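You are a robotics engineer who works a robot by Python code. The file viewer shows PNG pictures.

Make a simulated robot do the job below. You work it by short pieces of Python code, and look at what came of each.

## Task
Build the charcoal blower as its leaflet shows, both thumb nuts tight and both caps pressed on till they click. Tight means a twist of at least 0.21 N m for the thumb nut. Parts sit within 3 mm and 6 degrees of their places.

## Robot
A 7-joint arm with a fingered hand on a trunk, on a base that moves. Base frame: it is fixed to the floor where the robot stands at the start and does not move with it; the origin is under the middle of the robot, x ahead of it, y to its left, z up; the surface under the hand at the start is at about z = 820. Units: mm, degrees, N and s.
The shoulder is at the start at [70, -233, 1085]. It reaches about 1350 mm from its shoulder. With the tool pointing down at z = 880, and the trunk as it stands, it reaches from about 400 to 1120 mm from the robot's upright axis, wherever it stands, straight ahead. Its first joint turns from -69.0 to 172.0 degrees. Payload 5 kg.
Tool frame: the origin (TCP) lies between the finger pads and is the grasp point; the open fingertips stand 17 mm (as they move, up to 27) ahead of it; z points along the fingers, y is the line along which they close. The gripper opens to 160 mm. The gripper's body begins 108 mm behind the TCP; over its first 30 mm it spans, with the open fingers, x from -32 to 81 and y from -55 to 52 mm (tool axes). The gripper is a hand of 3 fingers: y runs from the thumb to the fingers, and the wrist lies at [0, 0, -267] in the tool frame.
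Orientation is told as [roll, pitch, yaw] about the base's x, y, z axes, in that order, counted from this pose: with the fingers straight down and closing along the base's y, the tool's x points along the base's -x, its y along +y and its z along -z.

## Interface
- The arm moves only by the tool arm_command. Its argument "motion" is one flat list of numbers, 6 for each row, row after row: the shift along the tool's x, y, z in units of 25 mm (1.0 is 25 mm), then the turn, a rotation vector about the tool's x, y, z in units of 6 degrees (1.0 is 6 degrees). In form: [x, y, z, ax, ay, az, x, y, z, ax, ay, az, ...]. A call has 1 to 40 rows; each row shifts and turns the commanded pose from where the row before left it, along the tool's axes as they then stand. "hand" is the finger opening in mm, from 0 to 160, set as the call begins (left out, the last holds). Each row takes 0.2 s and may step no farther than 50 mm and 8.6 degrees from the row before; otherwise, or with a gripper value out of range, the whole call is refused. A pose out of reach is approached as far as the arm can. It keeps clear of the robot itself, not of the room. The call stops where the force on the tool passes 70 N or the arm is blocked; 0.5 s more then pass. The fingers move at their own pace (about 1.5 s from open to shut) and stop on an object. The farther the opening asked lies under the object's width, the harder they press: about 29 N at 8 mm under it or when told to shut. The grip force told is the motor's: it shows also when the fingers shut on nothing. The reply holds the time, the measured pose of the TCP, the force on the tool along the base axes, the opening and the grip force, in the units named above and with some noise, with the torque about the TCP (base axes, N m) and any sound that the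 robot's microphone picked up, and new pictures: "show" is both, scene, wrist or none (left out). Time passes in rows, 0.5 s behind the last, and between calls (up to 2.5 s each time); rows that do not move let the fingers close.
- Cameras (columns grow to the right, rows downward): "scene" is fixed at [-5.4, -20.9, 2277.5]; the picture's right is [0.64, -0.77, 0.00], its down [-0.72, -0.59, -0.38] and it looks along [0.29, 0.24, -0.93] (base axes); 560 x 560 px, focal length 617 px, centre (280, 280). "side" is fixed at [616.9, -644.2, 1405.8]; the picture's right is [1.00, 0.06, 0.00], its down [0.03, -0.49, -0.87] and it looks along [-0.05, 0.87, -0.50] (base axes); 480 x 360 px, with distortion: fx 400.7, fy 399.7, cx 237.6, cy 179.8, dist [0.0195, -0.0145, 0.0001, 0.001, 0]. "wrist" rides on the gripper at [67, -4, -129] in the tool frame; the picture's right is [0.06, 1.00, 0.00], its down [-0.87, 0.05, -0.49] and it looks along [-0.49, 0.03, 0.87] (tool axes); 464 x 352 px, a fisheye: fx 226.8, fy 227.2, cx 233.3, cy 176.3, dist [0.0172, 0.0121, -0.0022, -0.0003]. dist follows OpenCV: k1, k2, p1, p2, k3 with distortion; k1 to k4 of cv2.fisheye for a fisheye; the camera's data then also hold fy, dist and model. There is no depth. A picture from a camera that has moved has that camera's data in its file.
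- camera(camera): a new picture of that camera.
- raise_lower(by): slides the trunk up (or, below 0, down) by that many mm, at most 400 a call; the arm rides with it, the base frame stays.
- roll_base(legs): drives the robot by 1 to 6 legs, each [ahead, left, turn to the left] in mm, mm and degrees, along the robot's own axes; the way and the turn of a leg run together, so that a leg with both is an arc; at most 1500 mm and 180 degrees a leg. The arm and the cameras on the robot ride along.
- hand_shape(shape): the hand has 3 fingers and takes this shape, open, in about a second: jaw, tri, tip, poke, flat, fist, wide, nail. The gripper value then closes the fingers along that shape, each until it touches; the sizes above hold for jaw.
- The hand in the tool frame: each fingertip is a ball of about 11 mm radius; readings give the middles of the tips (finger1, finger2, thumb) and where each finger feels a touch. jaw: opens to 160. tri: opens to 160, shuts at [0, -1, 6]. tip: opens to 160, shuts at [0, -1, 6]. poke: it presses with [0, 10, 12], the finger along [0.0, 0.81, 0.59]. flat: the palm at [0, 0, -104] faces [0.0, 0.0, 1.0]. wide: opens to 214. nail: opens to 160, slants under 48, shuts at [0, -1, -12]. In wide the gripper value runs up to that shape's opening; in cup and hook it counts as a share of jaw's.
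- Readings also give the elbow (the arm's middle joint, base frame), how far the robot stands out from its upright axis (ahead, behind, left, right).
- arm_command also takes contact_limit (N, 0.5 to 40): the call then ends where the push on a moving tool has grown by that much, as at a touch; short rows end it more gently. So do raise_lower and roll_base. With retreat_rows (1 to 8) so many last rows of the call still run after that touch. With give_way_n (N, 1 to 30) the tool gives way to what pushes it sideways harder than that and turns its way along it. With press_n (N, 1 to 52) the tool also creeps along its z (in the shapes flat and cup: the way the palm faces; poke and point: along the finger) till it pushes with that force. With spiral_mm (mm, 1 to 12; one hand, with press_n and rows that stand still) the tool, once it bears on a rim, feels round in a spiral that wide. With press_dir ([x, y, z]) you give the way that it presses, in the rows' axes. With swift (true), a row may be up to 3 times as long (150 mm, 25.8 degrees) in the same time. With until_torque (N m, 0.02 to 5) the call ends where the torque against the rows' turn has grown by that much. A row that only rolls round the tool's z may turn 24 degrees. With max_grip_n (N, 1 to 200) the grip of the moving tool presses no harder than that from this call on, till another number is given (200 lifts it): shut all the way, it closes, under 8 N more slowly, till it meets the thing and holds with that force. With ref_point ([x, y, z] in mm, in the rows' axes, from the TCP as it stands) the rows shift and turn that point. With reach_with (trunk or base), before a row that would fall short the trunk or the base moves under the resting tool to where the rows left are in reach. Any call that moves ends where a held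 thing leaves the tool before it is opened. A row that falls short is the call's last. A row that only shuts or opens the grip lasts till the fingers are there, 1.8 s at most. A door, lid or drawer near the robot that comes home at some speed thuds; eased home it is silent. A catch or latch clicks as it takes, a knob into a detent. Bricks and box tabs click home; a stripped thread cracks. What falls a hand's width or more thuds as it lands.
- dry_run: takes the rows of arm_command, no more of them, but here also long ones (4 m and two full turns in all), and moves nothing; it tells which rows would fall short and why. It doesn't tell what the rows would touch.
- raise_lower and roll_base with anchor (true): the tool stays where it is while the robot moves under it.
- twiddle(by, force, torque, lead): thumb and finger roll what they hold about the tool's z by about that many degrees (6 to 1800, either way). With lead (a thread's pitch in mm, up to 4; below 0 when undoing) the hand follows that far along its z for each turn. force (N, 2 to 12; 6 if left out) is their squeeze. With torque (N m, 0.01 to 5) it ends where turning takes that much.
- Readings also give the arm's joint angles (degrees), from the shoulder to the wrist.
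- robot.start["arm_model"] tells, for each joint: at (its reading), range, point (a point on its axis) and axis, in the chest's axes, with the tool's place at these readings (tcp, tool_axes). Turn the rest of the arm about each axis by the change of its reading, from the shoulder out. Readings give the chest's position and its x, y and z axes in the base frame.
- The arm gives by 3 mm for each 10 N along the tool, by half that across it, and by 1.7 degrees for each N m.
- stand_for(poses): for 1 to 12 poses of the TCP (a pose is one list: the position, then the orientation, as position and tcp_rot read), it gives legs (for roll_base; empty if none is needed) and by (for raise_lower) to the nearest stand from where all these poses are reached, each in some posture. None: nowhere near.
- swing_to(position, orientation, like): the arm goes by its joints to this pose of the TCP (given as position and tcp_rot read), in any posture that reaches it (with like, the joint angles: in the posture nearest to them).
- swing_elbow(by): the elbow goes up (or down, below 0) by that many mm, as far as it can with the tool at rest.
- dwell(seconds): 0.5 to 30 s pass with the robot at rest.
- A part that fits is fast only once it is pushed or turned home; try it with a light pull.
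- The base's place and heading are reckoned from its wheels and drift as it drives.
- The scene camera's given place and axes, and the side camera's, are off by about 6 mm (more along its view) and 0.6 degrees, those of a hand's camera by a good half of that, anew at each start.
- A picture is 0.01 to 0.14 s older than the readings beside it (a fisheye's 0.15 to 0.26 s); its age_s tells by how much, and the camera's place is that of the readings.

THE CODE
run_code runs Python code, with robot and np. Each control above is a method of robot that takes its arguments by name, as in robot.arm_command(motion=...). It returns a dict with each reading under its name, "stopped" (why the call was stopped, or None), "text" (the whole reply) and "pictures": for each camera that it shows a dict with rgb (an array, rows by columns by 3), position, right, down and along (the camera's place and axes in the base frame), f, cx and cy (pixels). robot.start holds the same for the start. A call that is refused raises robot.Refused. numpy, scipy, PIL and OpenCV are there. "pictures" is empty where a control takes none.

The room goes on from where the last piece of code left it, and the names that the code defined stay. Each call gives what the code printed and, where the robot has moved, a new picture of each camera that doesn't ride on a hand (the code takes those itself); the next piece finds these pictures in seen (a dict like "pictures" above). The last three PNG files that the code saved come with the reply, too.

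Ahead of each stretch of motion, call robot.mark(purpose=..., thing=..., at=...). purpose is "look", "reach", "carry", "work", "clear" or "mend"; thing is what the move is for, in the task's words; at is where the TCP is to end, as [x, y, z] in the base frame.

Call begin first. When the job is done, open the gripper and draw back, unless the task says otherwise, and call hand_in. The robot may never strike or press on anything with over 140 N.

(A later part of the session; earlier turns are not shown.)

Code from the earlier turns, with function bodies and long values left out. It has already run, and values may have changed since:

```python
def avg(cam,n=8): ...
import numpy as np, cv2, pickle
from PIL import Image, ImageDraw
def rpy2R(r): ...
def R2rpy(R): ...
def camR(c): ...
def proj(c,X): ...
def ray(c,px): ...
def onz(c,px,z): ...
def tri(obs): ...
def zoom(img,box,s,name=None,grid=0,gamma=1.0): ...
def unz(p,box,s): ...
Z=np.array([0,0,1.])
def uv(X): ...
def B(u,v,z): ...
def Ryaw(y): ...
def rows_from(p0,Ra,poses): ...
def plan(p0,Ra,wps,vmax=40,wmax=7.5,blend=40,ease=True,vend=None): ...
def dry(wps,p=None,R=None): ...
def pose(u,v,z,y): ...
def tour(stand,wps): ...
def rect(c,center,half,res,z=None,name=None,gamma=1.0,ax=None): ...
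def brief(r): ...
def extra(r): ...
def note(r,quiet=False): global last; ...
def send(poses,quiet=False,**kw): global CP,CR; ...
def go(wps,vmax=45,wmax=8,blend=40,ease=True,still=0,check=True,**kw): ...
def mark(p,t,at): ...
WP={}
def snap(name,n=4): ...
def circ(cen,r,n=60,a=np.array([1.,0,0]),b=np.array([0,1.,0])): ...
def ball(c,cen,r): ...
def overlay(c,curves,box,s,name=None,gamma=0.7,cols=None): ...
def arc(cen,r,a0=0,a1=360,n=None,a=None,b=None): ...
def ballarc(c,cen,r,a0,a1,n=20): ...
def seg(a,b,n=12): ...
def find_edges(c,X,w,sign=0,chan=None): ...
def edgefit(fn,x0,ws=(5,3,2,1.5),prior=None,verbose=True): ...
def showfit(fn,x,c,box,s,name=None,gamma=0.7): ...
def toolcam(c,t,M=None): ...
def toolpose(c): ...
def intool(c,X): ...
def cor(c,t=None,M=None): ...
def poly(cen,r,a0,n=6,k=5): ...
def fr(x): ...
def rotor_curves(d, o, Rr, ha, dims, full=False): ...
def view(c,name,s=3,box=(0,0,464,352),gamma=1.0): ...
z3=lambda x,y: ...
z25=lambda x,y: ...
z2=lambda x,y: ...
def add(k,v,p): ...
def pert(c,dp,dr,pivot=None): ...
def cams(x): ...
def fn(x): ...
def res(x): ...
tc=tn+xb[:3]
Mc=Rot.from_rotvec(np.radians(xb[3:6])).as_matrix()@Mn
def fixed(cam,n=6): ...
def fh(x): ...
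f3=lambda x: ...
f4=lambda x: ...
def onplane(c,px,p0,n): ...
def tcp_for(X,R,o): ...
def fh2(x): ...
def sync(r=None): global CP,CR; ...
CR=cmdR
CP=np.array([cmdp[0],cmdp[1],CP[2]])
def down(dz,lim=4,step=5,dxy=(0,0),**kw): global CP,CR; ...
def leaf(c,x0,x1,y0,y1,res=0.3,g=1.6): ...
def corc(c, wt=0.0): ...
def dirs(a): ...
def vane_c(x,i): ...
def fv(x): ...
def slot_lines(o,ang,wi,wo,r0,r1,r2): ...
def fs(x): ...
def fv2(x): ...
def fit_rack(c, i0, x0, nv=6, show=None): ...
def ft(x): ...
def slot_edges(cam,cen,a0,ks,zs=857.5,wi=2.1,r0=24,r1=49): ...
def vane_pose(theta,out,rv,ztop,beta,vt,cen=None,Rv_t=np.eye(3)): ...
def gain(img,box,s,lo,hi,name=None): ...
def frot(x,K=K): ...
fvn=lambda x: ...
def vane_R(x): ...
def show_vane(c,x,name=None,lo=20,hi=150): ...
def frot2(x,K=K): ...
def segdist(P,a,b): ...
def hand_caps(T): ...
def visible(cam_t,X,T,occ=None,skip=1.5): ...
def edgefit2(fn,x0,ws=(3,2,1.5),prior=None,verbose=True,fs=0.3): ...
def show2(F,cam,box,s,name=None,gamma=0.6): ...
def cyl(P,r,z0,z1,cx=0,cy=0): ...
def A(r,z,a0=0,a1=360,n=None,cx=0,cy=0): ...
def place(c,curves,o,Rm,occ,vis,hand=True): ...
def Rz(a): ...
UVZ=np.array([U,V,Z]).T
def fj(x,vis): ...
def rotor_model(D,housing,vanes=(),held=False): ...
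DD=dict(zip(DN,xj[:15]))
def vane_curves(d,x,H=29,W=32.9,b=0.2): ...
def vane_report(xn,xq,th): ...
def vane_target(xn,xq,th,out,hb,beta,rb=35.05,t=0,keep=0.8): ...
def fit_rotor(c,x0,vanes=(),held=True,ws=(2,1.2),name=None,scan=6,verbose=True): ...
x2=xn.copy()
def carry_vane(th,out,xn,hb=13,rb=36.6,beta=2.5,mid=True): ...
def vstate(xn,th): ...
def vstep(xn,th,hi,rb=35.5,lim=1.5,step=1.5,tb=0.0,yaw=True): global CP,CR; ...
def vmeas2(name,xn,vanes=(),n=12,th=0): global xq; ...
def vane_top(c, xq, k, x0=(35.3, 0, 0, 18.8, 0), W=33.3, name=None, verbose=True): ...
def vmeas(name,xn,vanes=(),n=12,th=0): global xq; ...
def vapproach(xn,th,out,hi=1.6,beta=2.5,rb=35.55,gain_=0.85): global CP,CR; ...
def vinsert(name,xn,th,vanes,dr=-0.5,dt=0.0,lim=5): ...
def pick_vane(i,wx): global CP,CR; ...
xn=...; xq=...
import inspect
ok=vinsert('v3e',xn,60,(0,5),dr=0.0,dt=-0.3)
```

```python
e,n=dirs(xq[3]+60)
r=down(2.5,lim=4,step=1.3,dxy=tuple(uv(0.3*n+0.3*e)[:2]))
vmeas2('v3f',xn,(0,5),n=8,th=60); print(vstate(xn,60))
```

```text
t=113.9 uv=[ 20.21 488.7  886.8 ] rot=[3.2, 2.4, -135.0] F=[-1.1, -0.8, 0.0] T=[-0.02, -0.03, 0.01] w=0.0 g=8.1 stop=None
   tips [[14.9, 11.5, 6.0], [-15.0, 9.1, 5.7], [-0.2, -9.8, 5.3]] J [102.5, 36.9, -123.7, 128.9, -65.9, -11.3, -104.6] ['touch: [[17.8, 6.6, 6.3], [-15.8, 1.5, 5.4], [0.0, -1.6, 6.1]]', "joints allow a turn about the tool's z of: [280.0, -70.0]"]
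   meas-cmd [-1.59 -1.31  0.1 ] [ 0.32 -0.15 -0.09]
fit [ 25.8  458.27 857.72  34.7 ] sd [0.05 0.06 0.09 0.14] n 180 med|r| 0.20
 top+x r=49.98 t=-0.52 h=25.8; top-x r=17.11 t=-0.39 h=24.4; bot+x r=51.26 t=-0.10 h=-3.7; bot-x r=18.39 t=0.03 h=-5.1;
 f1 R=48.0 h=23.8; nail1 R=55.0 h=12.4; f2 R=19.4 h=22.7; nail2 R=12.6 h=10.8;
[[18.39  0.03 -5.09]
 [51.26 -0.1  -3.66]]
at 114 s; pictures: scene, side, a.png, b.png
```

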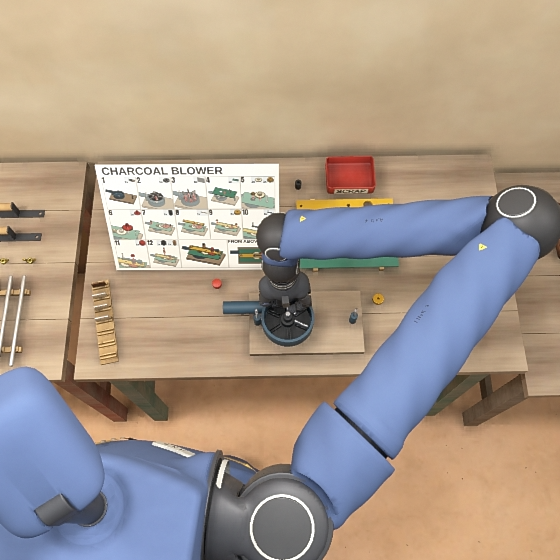

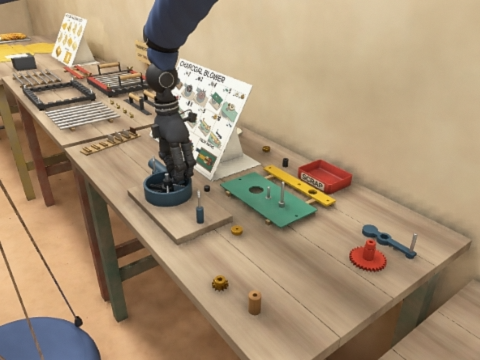

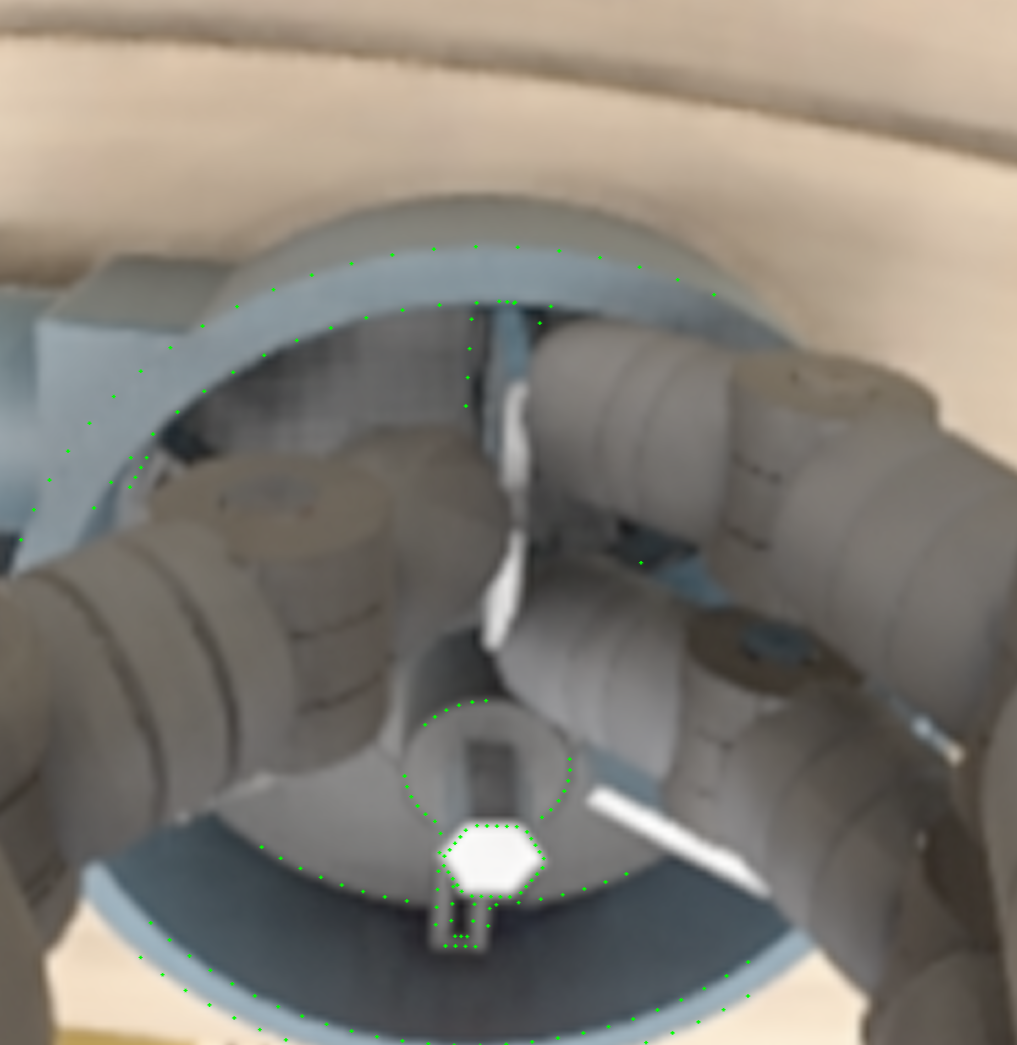

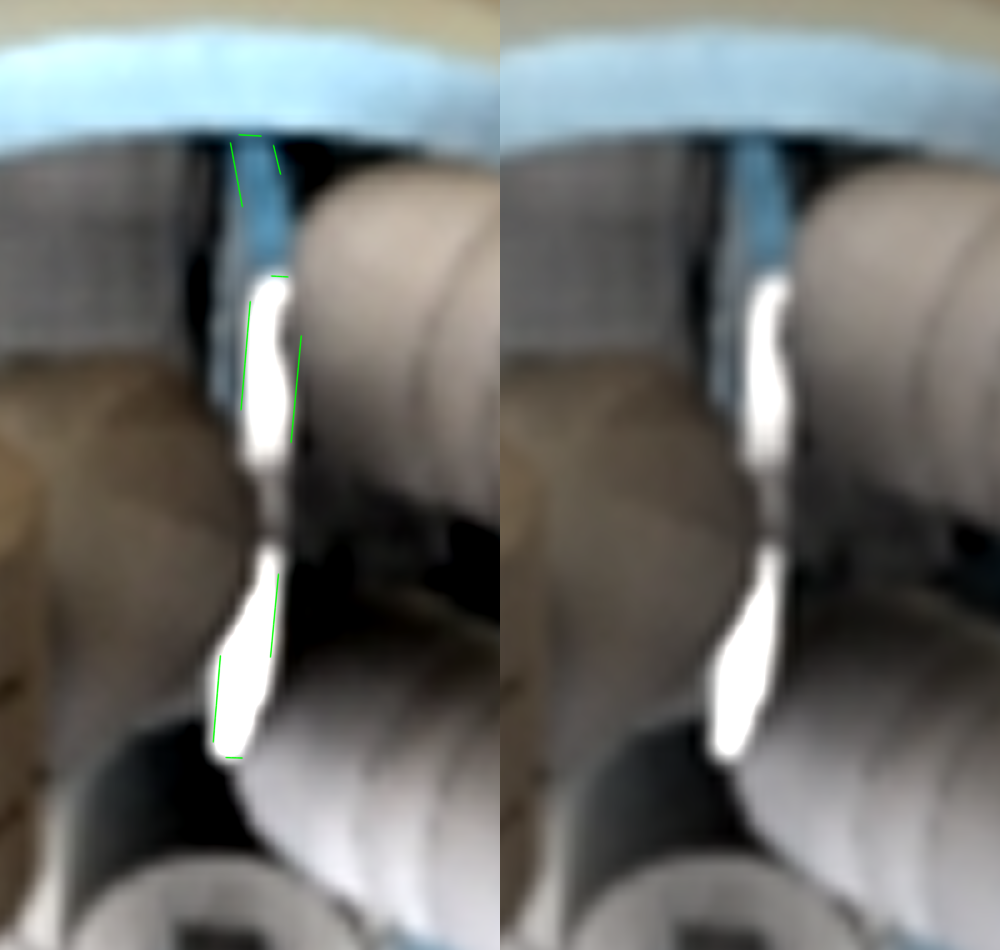

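```python
mark('clear','vane',CP+Z*80)
r=send([(CP,CR)],hand=6)
c=snap('v3r',8); gain(c['rgb'],(167,92,297,227),8,10,160,'c.png')
xq=fit_rotor(c,xq,(0,5,1),held=False,name='a.png',scan=4)
print(vane_top(c,xq,1))
```

```text
t=115.1 uv=[ 20.04 488.33 886.6 ] rot=[3.2, 2.4, -135.0] F=[-1.6, 1.5, 1.7] T=[-0.01, 0.0, -0.01] w=5.6 g=0.0 stop=None
   tips [[14.7, 12.5, 5.5], [-15.0, 13.3, 6.1], [0.7, -13.6, 5.1]] J [102.4, 37.0, -123.7, 129.0, -65.9, -11.4, -104.5] ['mean force: [-1.98, -0.38, 1.03]', 'touch: [[24.0, 14.8, 9.3], [-24.7, 18.5, 10.0], -]', "joints allow a turn about the tool's z of: [280.0, -70.0]"]
   meas-cmd [-1.77 -1.68 -0.1 ] [ 0.32 -0.15 -0.09]
fit [ 25.93 458.63 858.62  32.28] sd [0.05 0.06 0.08 0.17] n 200 med|r| 0.20
fit [35.47  0.26  0.04 18.66  0.02] sd [0.32 0.1  0.42 0.73 0.3 ] n 34 med|r| 0.09
[35.47  0.26  0.04 18.66  0.02]
at 115 s; pictures: scene, side, c.png, a.png
```

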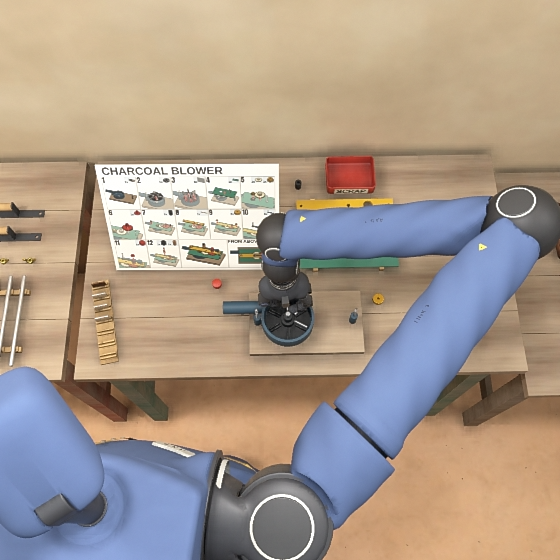

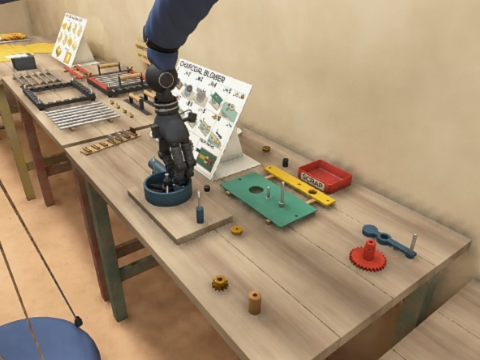

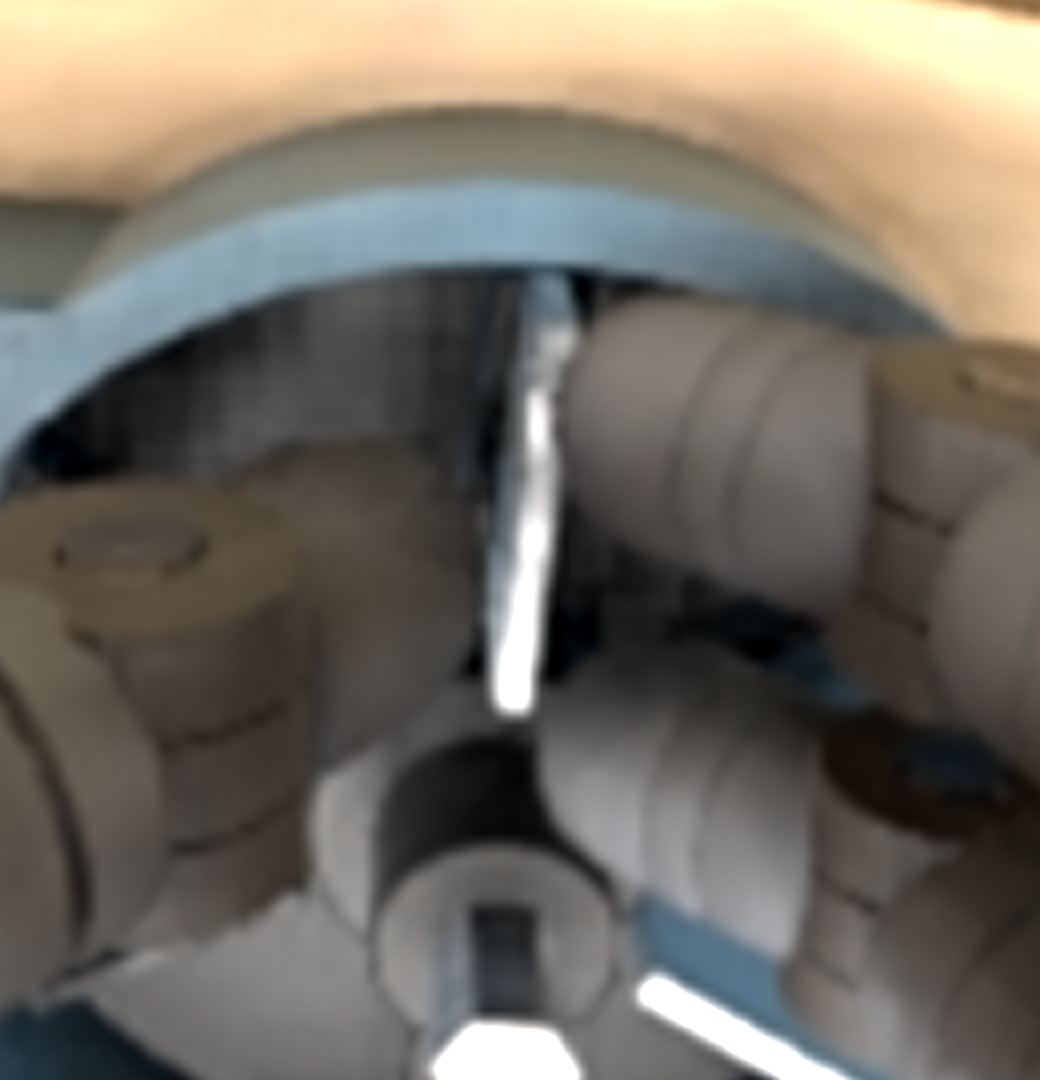

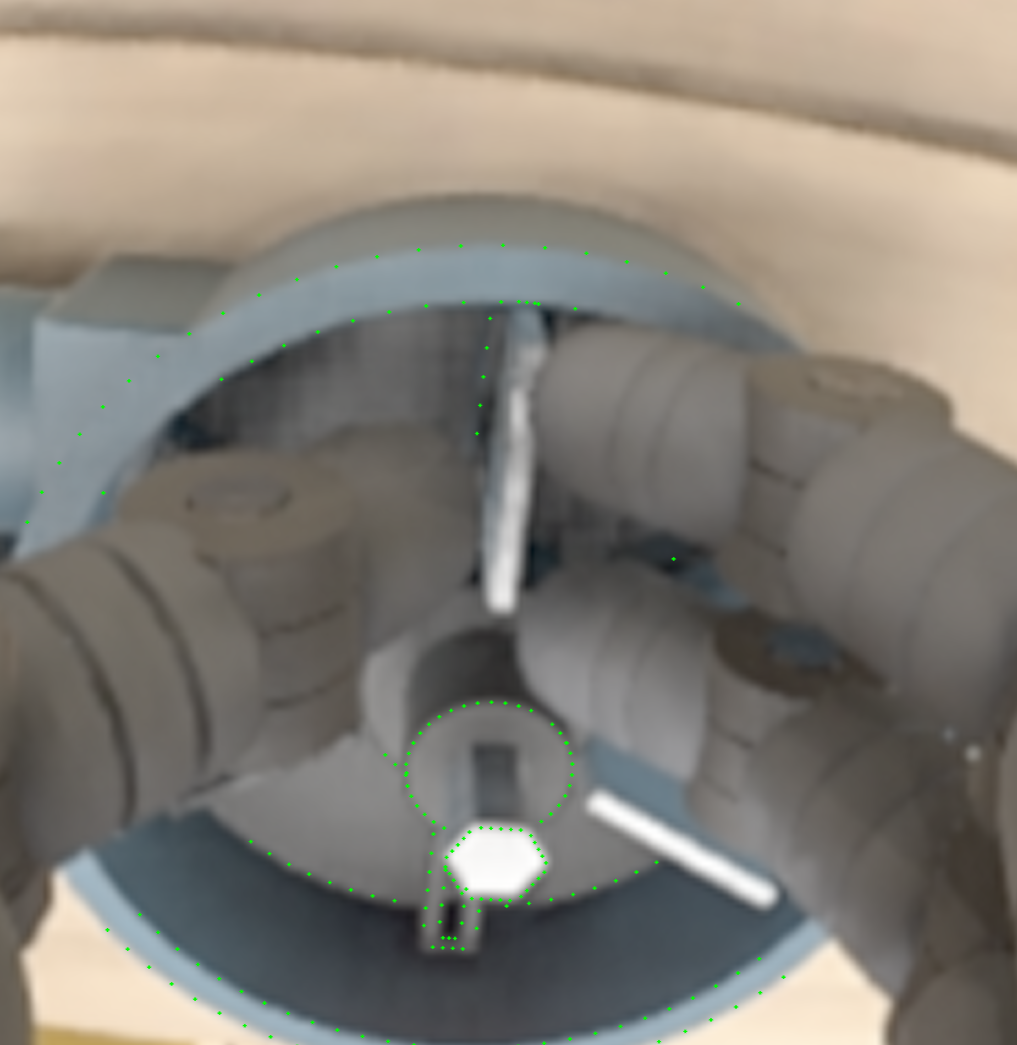

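```python
PH=32.3
xq=np.array([23.8,457.3,858,PH])
p,R=vane_target(xn,xq,PH+120,True,1,2.5,rb=35.5)
ps=plan(CP,CR,[(CP+Z*80,CR),(p+Z*80,R),(p,R)],vmax=45,wmax=8)
print(robot.dry_run(motion=rows_from(CP,CR,ps))['text'])
xn=pick_vane(3,2.7); print(xn)
```

```text
every row is in reach
fingertips at the last pose, as now bent (base frame): [[369.0, 321.0, 889.0], [376.0, 292.0, 886.0], [346.0, 301.0, 886.0]]
fit [ 1.5  -1.91 21.49 -0.21 33.8  -0.52] sd [0.23 0.19 0.5  0.15 0.21 0.19] n 90 med|r| 0.18
offset [-1.2  -1.08 17.99]
t=121.9 uv=[-434.99  460.39  857.3 ] rot=[-0.1, 0.0, 141.9] F=[0.3, 0.2, -0.8] T=[-0.01, -0.01, 0.01] w=0.0 g=8.0 stop=None
   tips [[15.2, 10.7, 6.8], [-14.7, 11.3, 6.4], [-0.6, -11.4, 4.5]] J [94.0, -9.8, -112.3, 106.1, -67.0, -2.8, 5.5] ['mean force: [0.09, 0.16, 0.29]', 'touch: [[15.5, 1.8, 4.9], [-15.7, 2.4, 5.8], [0.2, -0.9, 5.5]]', "joints allow a turn about the tool's z of: [170.0, -190.0]"]
   meas-cmd [-1.23 -0.99 -0.91] [ 0.08 -0.06  0.07]
fit [ 3.18  1.41  3.34 -0.84  3.5  -0.  ] sd [0.26 0.04 0.57 0.25 0.1  0.1 ] n 44 med|r| 0.11
[ 3.18  1.41  3.34 -0.84  3.5  -0.  ]
at 122 s; pictures: scene, side, c.png, b.png
```

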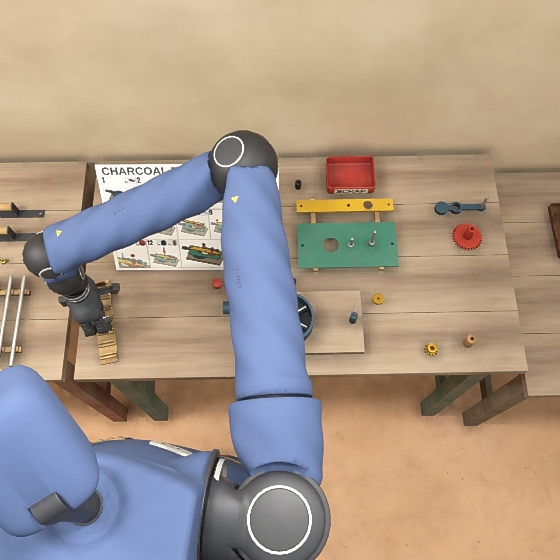

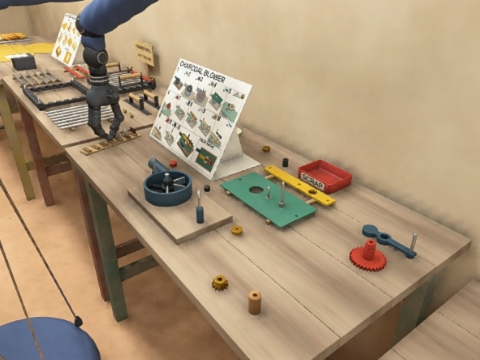

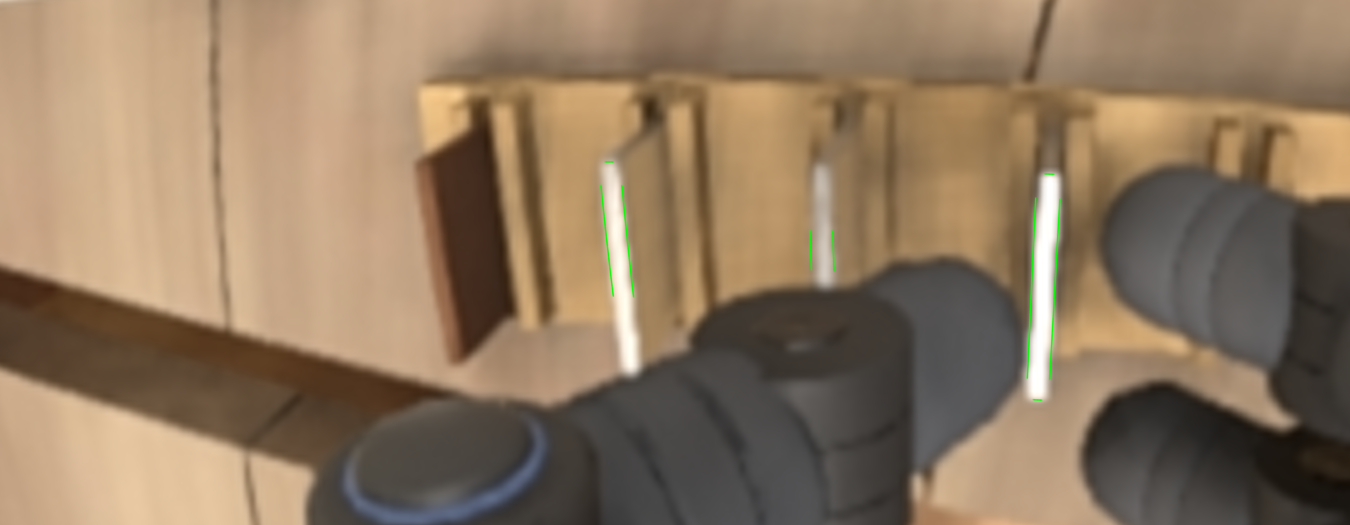

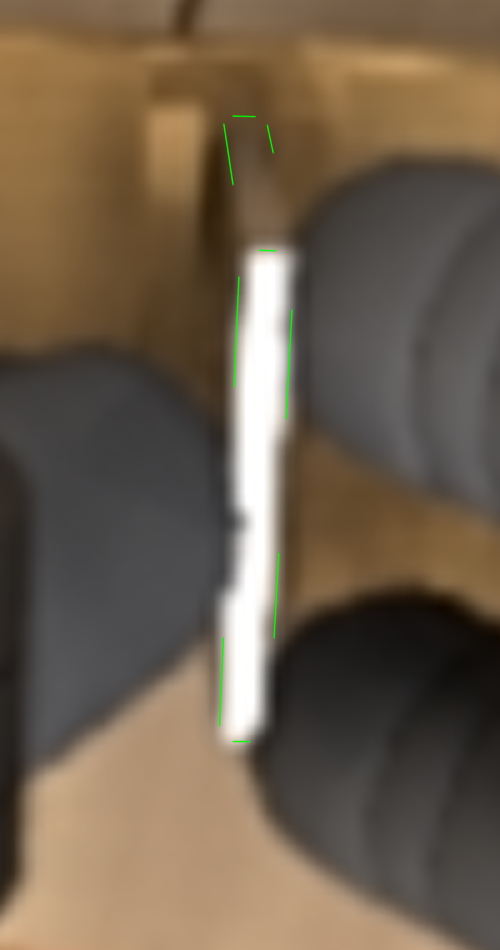

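```python
print(DD)
c=snap('p3c',16); d_=toolcam(c,tc,Mc)
x=edgefit(lambda x:vane_curves(d_,x)[:6],xn,ws=(1.5,1),prior=[3,2,2,3,0.1,0.1]); print(x)
print([k for k in WP])
```

```text
{'zd': np.float64(-10.671356264529996), 'rd': np.float64(55.1741882765057), 'wi': np.float64(1.8083316537430805), 'wo': np.float64(4.309920159357839), 'r1': np.float64(52.52278876550397), 'r2': np.float64(54.80905530716081), 'z1': np.float64(7.615245294982292), 'rr1': np.float64(16.88350955568014), 'z2': np.float64(25.73635784509844), 'rr2': np.float64(10.35042614557836), 'z3': np.float64(43.54613511611021), 'r3': np.float64(6.012433295878945), 'zr': np.float64(19.965543427434095), 'ri': np.float64(57.398966298006286), 'ro': np.float64(63.65530825873892)}
fit [ 3.19  1.42  3.38 -0.82  3.5  -0.01] sd [0.26 0.04 0.57 0.25 0.1  0.1 ] n 44 med|r| 0.10
[ 3.19  1.42  3.38 -0.82  3.5  -0.01]
['rot1', 'rot1b', 'rot2', 'rot3', 'rot4', 'lf1', 'h1', 'h2', 'h3', 'lf2', 'r1', 'r2', 'r3', 'r4', 'v1a', 'v1b', 'v1c', 'v1d', 'v1e', 'v1f', 'v1g', 'v1h', 'v1i', 'v1j', 'v1k', 'r5', 'r6', 'v1l', 'v1m', 'v1n', 'v1o', 'v1p', 'v1q', 'p1a', 'p1b', 'v2a', 'v2b', 'v2c', 'v2d', 'v2r', 'p2a', 'p2b', 'v3a', 'v3b', 'v3c', 'v3d', 'v3e', 'v3f', 'v3r', 'p3a', 'p3b', 'p3c']
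at 122 s; pictures: none, as the robot has not moved
```

```python
xq=np.array([23.8,457.3,858,PH])
r=carry_vane(PH+120,True,xn,rb=36.3,beta=1.2)
xn=vmeas('v4a',xn,(0,5,1),th=120); print(xn,xq)
```

```text
t=127.8 uv=[ -5.62 470.98 904.9 ] rot=[2.7, 1.2, -79.1] F=[0.2, -0.8, 0.1] T=[-0.01, -0.03, -0.01] w=0.0 g=8.2 stop=None
   tips [[14.9, 9.6, 5.2], [-15.1, 9.9, 6.9], [-0.6, -11.4, 4.5]] J [107.1, 34.3, -127.7, 132.4, -60.1, -10.6, -156.6] ['mean force: [0.02, 0.09, -0.77]', 'touch: [[14.3, 2.0, 6.2], [-14.2, 2.1, 5.9], [0.3, -0.9, 6.3]]', "joints allow a turn about the tool's z of: [330.0, -10.0]"]
   meas-cmd [-0.1  -0.29  1.21] [-0.04  0.08  0.01]
fit [ 24.9  458.41 859.27  28.82] sd [0.06 0.06 0.1  0.38] n 157 med|r| 0.13
fit [ 3.1   1.56  3.4   0.71  5.87 -0.37] sd [0.18 0.05 0.41 0.26 0.32 0.32] n 55 med|r| 0.17
 top+x r=52.37 t=3.73 h=41.4; top-x r=19.49 t=2.60 h=40.9; bot+x r=52.75 t=5.34 h=12.0; bot-x r=19.87 t=4.21 h=11.5;
 f1 R=48.4 h=38.9; nail1 R=55.4 h=27.4; f2 R=19.2 h=38.3; nail2 R=12.0 h=26.5;
[ 3.1   1.56  3.4   0.71  5.87 -0.37] [ 24.9  458.41 859.27  28.82]
at 128 s; pictures: scene, side, a.png, b.png
```

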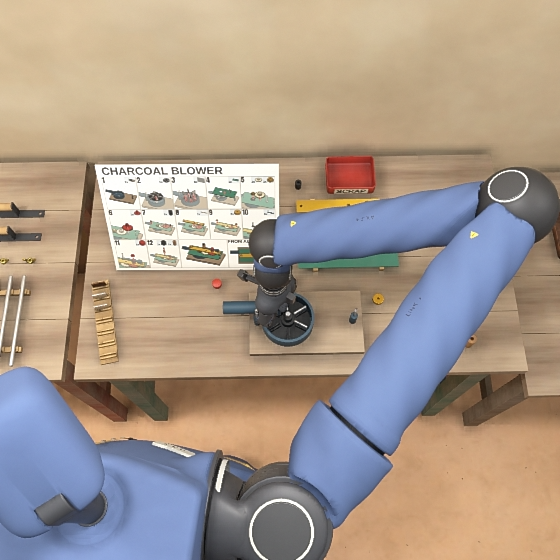

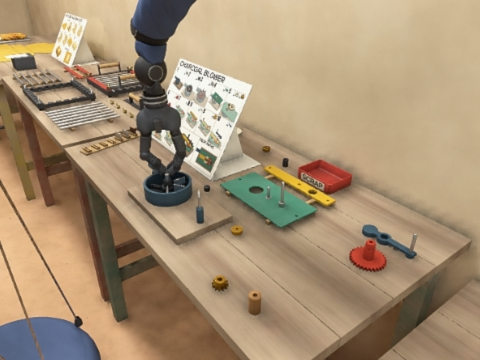

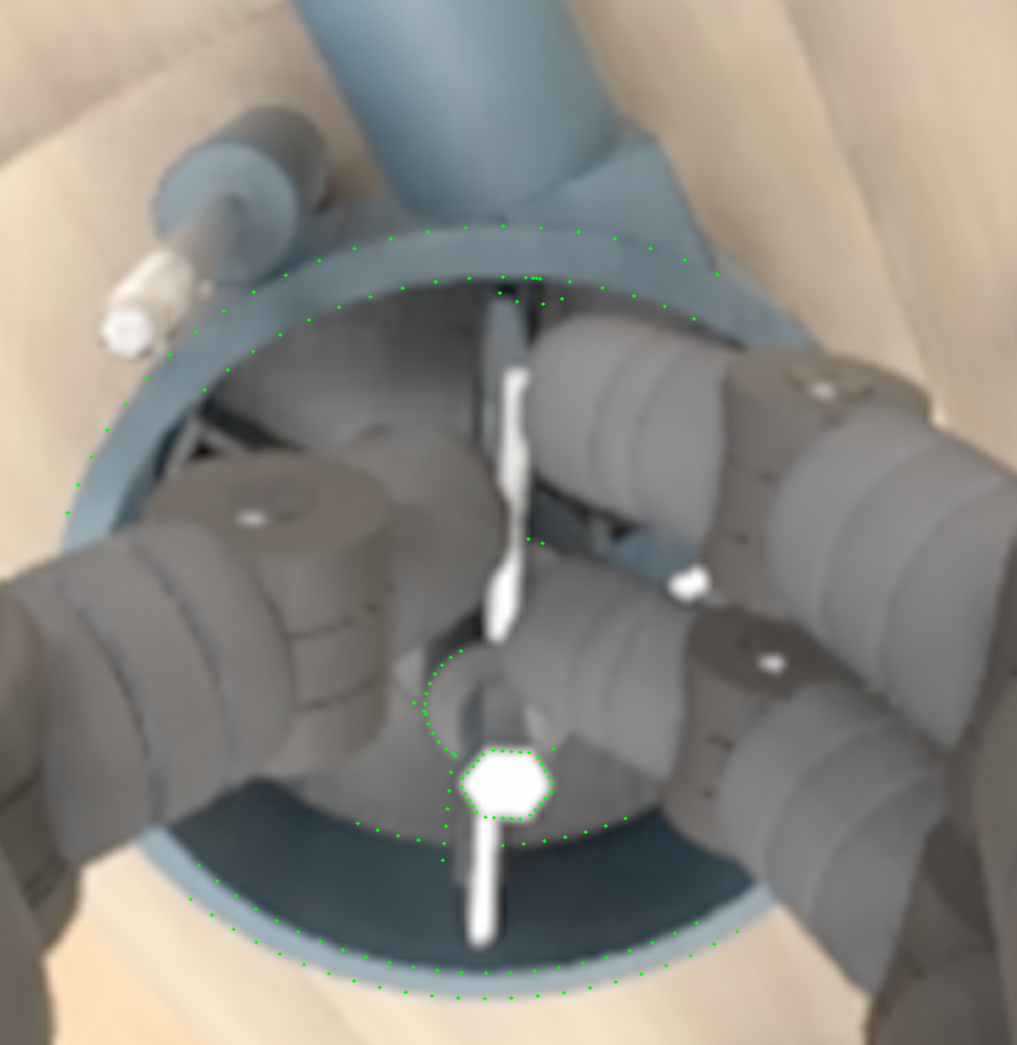

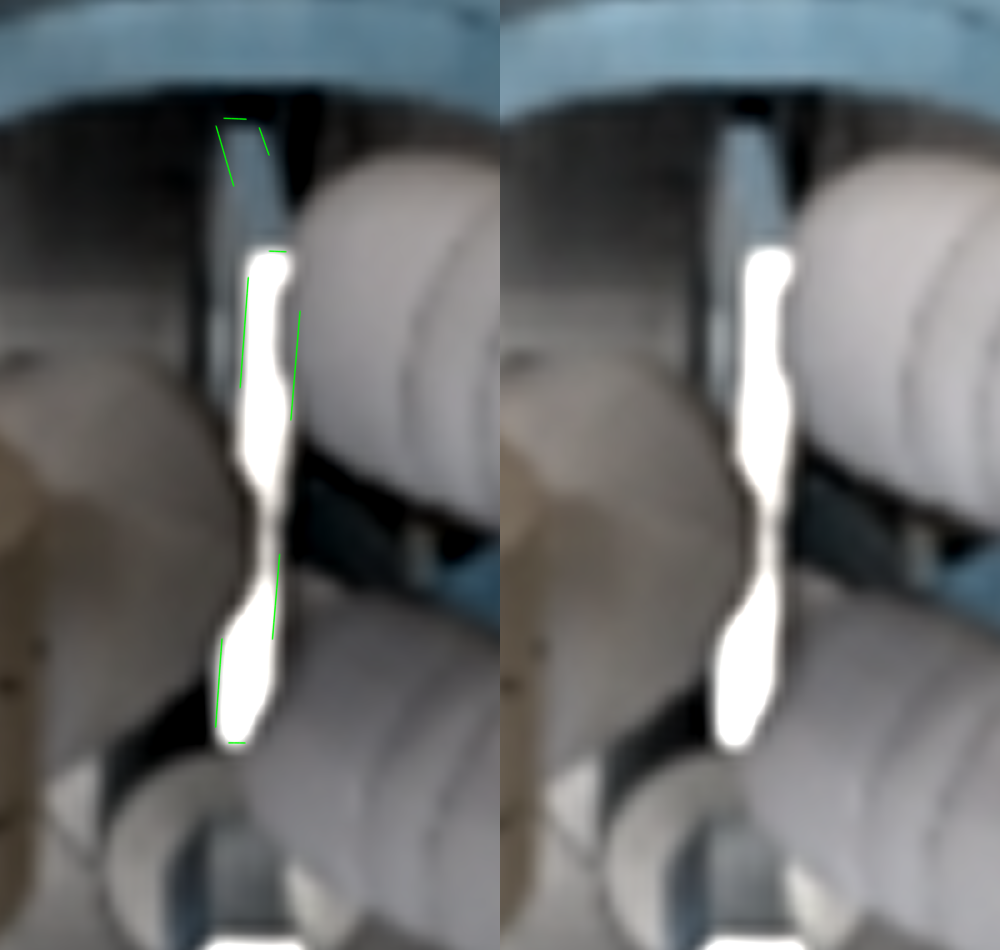

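```python
c=snap('v4a',30)
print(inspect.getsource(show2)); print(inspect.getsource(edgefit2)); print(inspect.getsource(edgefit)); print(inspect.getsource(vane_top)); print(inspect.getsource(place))
x2=fit_rotor(c,[24.9,458.4,859.3,32.3],(0,5,1),scan=0,ws=(1.2,1.0))
def show_rot(c,x,vanes,name,box=(150,100,310,250),s=7,lo=10,hi=130,held=True):
    cv,occ=rotor_model(DD,True,vanes,held)
    F=place(c,cv,B(*x[:3]),UVZ@Rz(x[3]),occ,True)
    im=Image.fromarray(gain(c['rgb'],box,s,lo,hi)); from PIL import ImageDraw; dr=ImageDraw.Draw(im)
    for d,P,ok in F:
        for p in proj(d,P[ok]) if ok.any() else []:
            q=((p[0]-box[0]+.5)*s,(p[1]-box[1]+.5)*s); dr.ellipse([q[0]-1.5,q[1]-1.5,q[0]+1.5,q[1]+1.5],fill=(0,255,0))
    im.save(name)
show_rot(c,x2,(0,5,1),'a.png'); gain(c['rgb'],(150,100,310,250),7,10,130,'b.png')
print(vane_top(c,x2,5))
```

```text
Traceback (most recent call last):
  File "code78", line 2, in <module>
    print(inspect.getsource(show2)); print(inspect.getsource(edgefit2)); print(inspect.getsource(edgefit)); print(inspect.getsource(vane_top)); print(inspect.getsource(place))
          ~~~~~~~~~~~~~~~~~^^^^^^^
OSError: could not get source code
at 128 s; pictures: none, as the robot has not moved
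```

```python
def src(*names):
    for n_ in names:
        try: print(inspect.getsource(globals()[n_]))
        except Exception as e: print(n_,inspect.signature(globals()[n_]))
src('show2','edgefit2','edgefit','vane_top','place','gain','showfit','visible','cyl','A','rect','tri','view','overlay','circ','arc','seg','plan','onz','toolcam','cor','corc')
x2=fit_rotor(c,[24.9,458.4,859.3,32.3],(0,5,1),scan=0,ws=(1.2,1.0))
from PIL import ImageDraw
def show_rot(c,x,vanes,name,box=(150,100,310,250),s=7,lo=10,hi=130,held=True):
    cv,occ=rotor_model(DD,True,vanes,held)
    F=place(c,cv,B(*x[:3]),UVZ@Rz(x[3]),occ,True)
    im=Image.fromarray(gain(c['rgb'],box,s,lo,hi)); dr=ImageDraw.Draw(im)
    for d,P,ok in F:
        for p in proj(d,P[ok]) if ok.any() else []:
            q=((p[0]-box[0]+.5)*s,(p[1]-box[1]+.5)*s); dr.ellipse([q[0]-1.5,q[1]-1.5,q[0]+1.5,q[1]+1.5],fill=(0,255,0))
    im.save(name)
show_rot(c,x2,(0,5,1),'a.png'); gain(c['rgb'],(150,100,310,250),7,10,130,'b.png')
print(vane_top(c,x2,5))
```

```text
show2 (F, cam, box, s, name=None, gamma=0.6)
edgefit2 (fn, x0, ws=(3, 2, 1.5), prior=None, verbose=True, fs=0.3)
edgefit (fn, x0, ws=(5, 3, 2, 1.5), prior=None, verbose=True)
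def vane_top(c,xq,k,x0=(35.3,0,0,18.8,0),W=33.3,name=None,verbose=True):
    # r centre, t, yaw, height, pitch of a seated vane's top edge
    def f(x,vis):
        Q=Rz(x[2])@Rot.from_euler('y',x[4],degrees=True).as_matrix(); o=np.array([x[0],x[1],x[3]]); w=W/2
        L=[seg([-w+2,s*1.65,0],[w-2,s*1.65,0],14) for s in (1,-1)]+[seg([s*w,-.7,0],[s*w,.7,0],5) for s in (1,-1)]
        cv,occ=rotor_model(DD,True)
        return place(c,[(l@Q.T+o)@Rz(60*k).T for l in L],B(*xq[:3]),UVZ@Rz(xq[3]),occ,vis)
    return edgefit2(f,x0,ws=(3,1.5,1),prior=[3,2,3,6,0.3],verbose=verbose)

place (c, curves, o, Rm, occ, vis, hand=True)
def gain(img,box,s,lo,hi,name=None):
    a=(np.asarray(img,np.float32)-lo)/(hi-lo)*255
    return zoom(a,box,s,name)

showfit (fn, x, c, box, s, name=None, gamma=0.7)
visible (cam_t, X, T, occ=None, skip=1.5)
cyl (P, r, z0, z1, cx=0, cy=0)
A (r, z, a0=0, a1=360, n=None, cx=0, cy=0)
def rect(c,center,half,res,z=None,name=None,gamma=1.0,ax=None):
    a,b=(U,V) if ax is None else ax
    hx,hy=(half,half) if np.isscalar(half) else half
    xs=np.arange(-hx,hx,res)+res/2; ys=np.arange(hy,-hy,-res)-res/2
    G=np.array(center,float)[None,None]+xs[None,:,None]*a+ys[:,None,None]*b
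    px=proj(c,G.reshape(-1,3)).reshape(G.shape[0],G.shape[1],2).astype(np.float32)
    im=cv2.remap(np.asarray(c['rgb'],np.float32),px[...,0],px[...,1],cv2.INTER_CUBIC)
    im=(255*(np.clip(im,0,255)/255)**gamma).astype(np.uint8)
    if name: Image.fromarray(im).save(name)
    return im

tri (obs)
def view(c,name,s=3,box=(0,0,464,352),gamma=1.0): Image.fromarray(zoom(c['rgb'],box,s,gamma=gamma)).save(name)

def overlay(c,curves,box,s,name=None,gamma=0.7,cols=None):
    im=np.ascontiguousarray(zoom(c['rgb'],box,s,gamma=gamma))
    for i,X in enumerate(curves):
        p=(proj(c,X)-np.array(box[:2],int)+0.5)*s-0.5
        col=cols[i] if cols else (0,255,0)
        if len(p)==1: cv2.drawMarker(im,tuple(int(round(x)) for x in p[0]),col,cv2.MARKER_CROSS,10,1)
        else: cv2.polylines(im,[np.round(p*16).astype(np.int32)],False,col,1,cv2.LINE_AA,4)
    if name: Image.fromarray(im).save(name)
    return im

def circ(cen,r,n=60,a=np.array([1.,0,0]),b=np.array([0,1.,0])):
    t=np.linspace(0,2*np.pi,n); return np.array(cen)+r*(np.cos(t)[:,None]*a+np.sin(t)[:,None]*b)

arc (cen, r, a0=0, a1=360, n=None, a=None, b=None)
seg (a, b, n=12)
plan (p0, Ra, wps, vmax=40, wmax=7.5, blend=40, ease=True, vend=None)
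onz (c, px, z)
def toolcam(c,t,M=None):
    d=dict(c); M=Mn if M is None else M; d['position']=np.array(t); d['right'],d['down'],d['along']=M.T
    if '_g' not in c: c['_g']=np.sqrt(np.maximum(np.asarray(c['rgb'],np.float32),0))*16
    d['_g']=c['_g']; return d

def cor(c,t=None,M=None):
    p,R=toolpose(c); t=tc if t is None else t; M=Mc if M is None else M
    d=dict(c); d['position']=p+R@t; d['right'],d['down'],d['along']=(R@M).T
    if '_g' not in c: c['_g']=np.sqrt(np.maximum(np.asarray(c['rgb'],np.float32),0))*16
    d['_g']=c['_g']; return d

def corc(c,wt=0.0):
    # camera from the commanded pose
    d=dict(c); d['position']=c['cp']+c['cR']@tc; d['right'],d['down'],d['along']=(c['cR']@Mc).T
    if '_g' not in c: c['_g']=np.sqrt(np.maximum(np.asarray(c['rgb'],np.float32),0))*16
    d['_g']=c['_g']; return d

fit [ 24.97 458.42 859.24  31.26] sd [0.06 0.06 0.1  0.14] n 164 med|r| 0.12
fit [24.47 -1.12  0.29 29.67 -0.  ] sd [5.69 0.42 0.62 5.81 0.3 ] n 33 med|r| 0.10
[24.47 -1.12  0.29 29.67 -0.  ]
at 128 s; pictures: a.png, b.png
```

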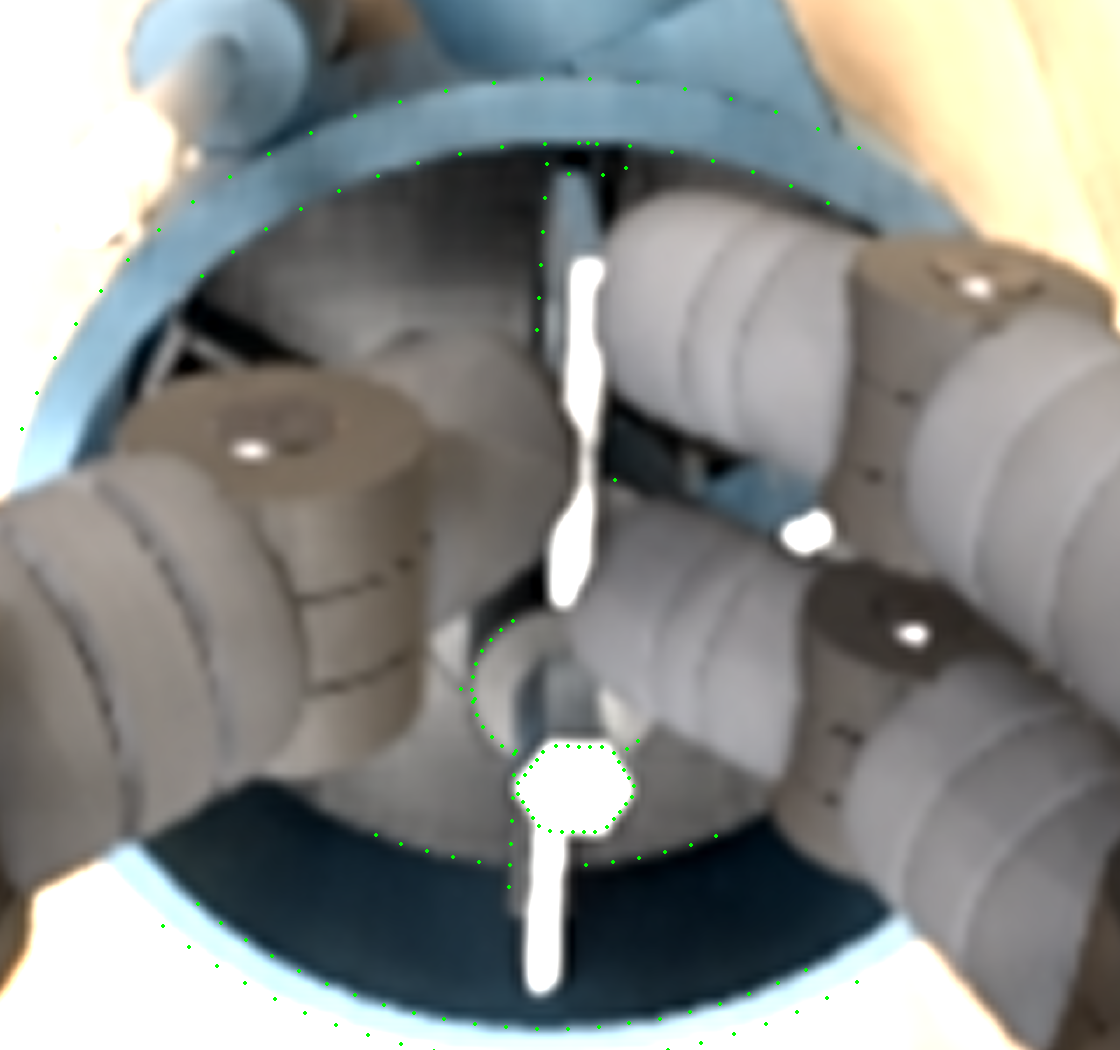

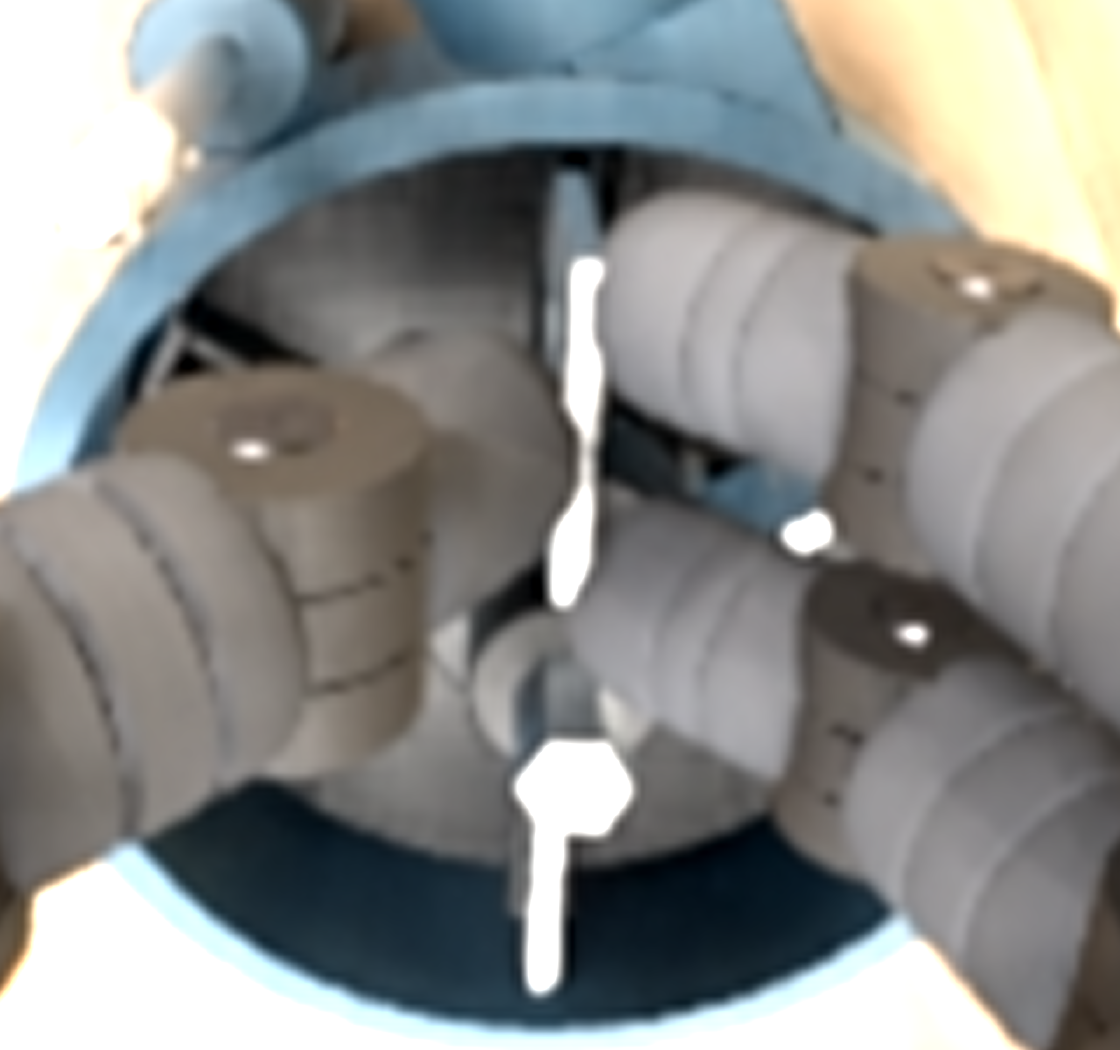

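```python
def slot_curves(x,vanes):
    L=[]
    for k in range(6):
        Q=UVZ@Rz(x[3]+60*k); o=B(*x[:3])
        for w,r1 in ((DD['wi'],DD['r1']),(DD['wo'],DD['r2'])):
            L.append(np.vstack([seg([19,w,0],[r1,w,0]),seg([r1,-w,0],[19,-w,0])])@Q.T+o)
        if k in vanes: L.append(np.vstack([seg([19,1.5,19.3],[52,1.5,19.3]),seg([52,-1.5,19.3],[19,-1.5,19.3])])@Q.T+o)
    return L
def ov2(c,curves,box,s,lo,hi,name=None,cam=None):
    d=corc(c) if cam is None else cam; d=dict(d); d['rgb']=np.clip((np.asarray(c['rgb'],np.float32)-lo)/(hi-lo)*255,0,255)
    return overlay(d,curves,box,s,name,1.0)
ims=[]
for ph in (31.3,32.3):
    x=x2.copy(); x[3]=ph; L=slot_curves(x,(0,5,1))
    ims.append(np.hstack([ov2(c,L,(165,135,200,165),14,15,110),ov2(c,L,(216,112,246,142),14,10,100),ov2(c,L,(213,216,243,246),14,10,220)]))
Image.fromarray(np.vstack(ims)).save('a.png')
out=[]
for tl in (3.0,4.0,5.0):
    x=xn.copy(); x[4]=tl; x[5]=0.3; out.append(show_vane(c,x,None,20,130)[:450,100:400])
Image.fromarray(np.hstack(out+[gain(c['rgb'],(207,112,257,207),10,20,130)[:450,100:400]])).save('b.png')
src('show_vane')
```

```text
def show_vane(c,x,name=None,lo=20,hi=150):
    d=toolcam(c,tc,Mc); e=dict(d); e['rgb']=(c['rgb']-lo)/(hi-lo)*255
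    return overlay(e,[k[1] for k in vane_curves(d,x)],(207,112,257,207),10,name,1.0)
at 128 s; pictures: a.png, b.png
```

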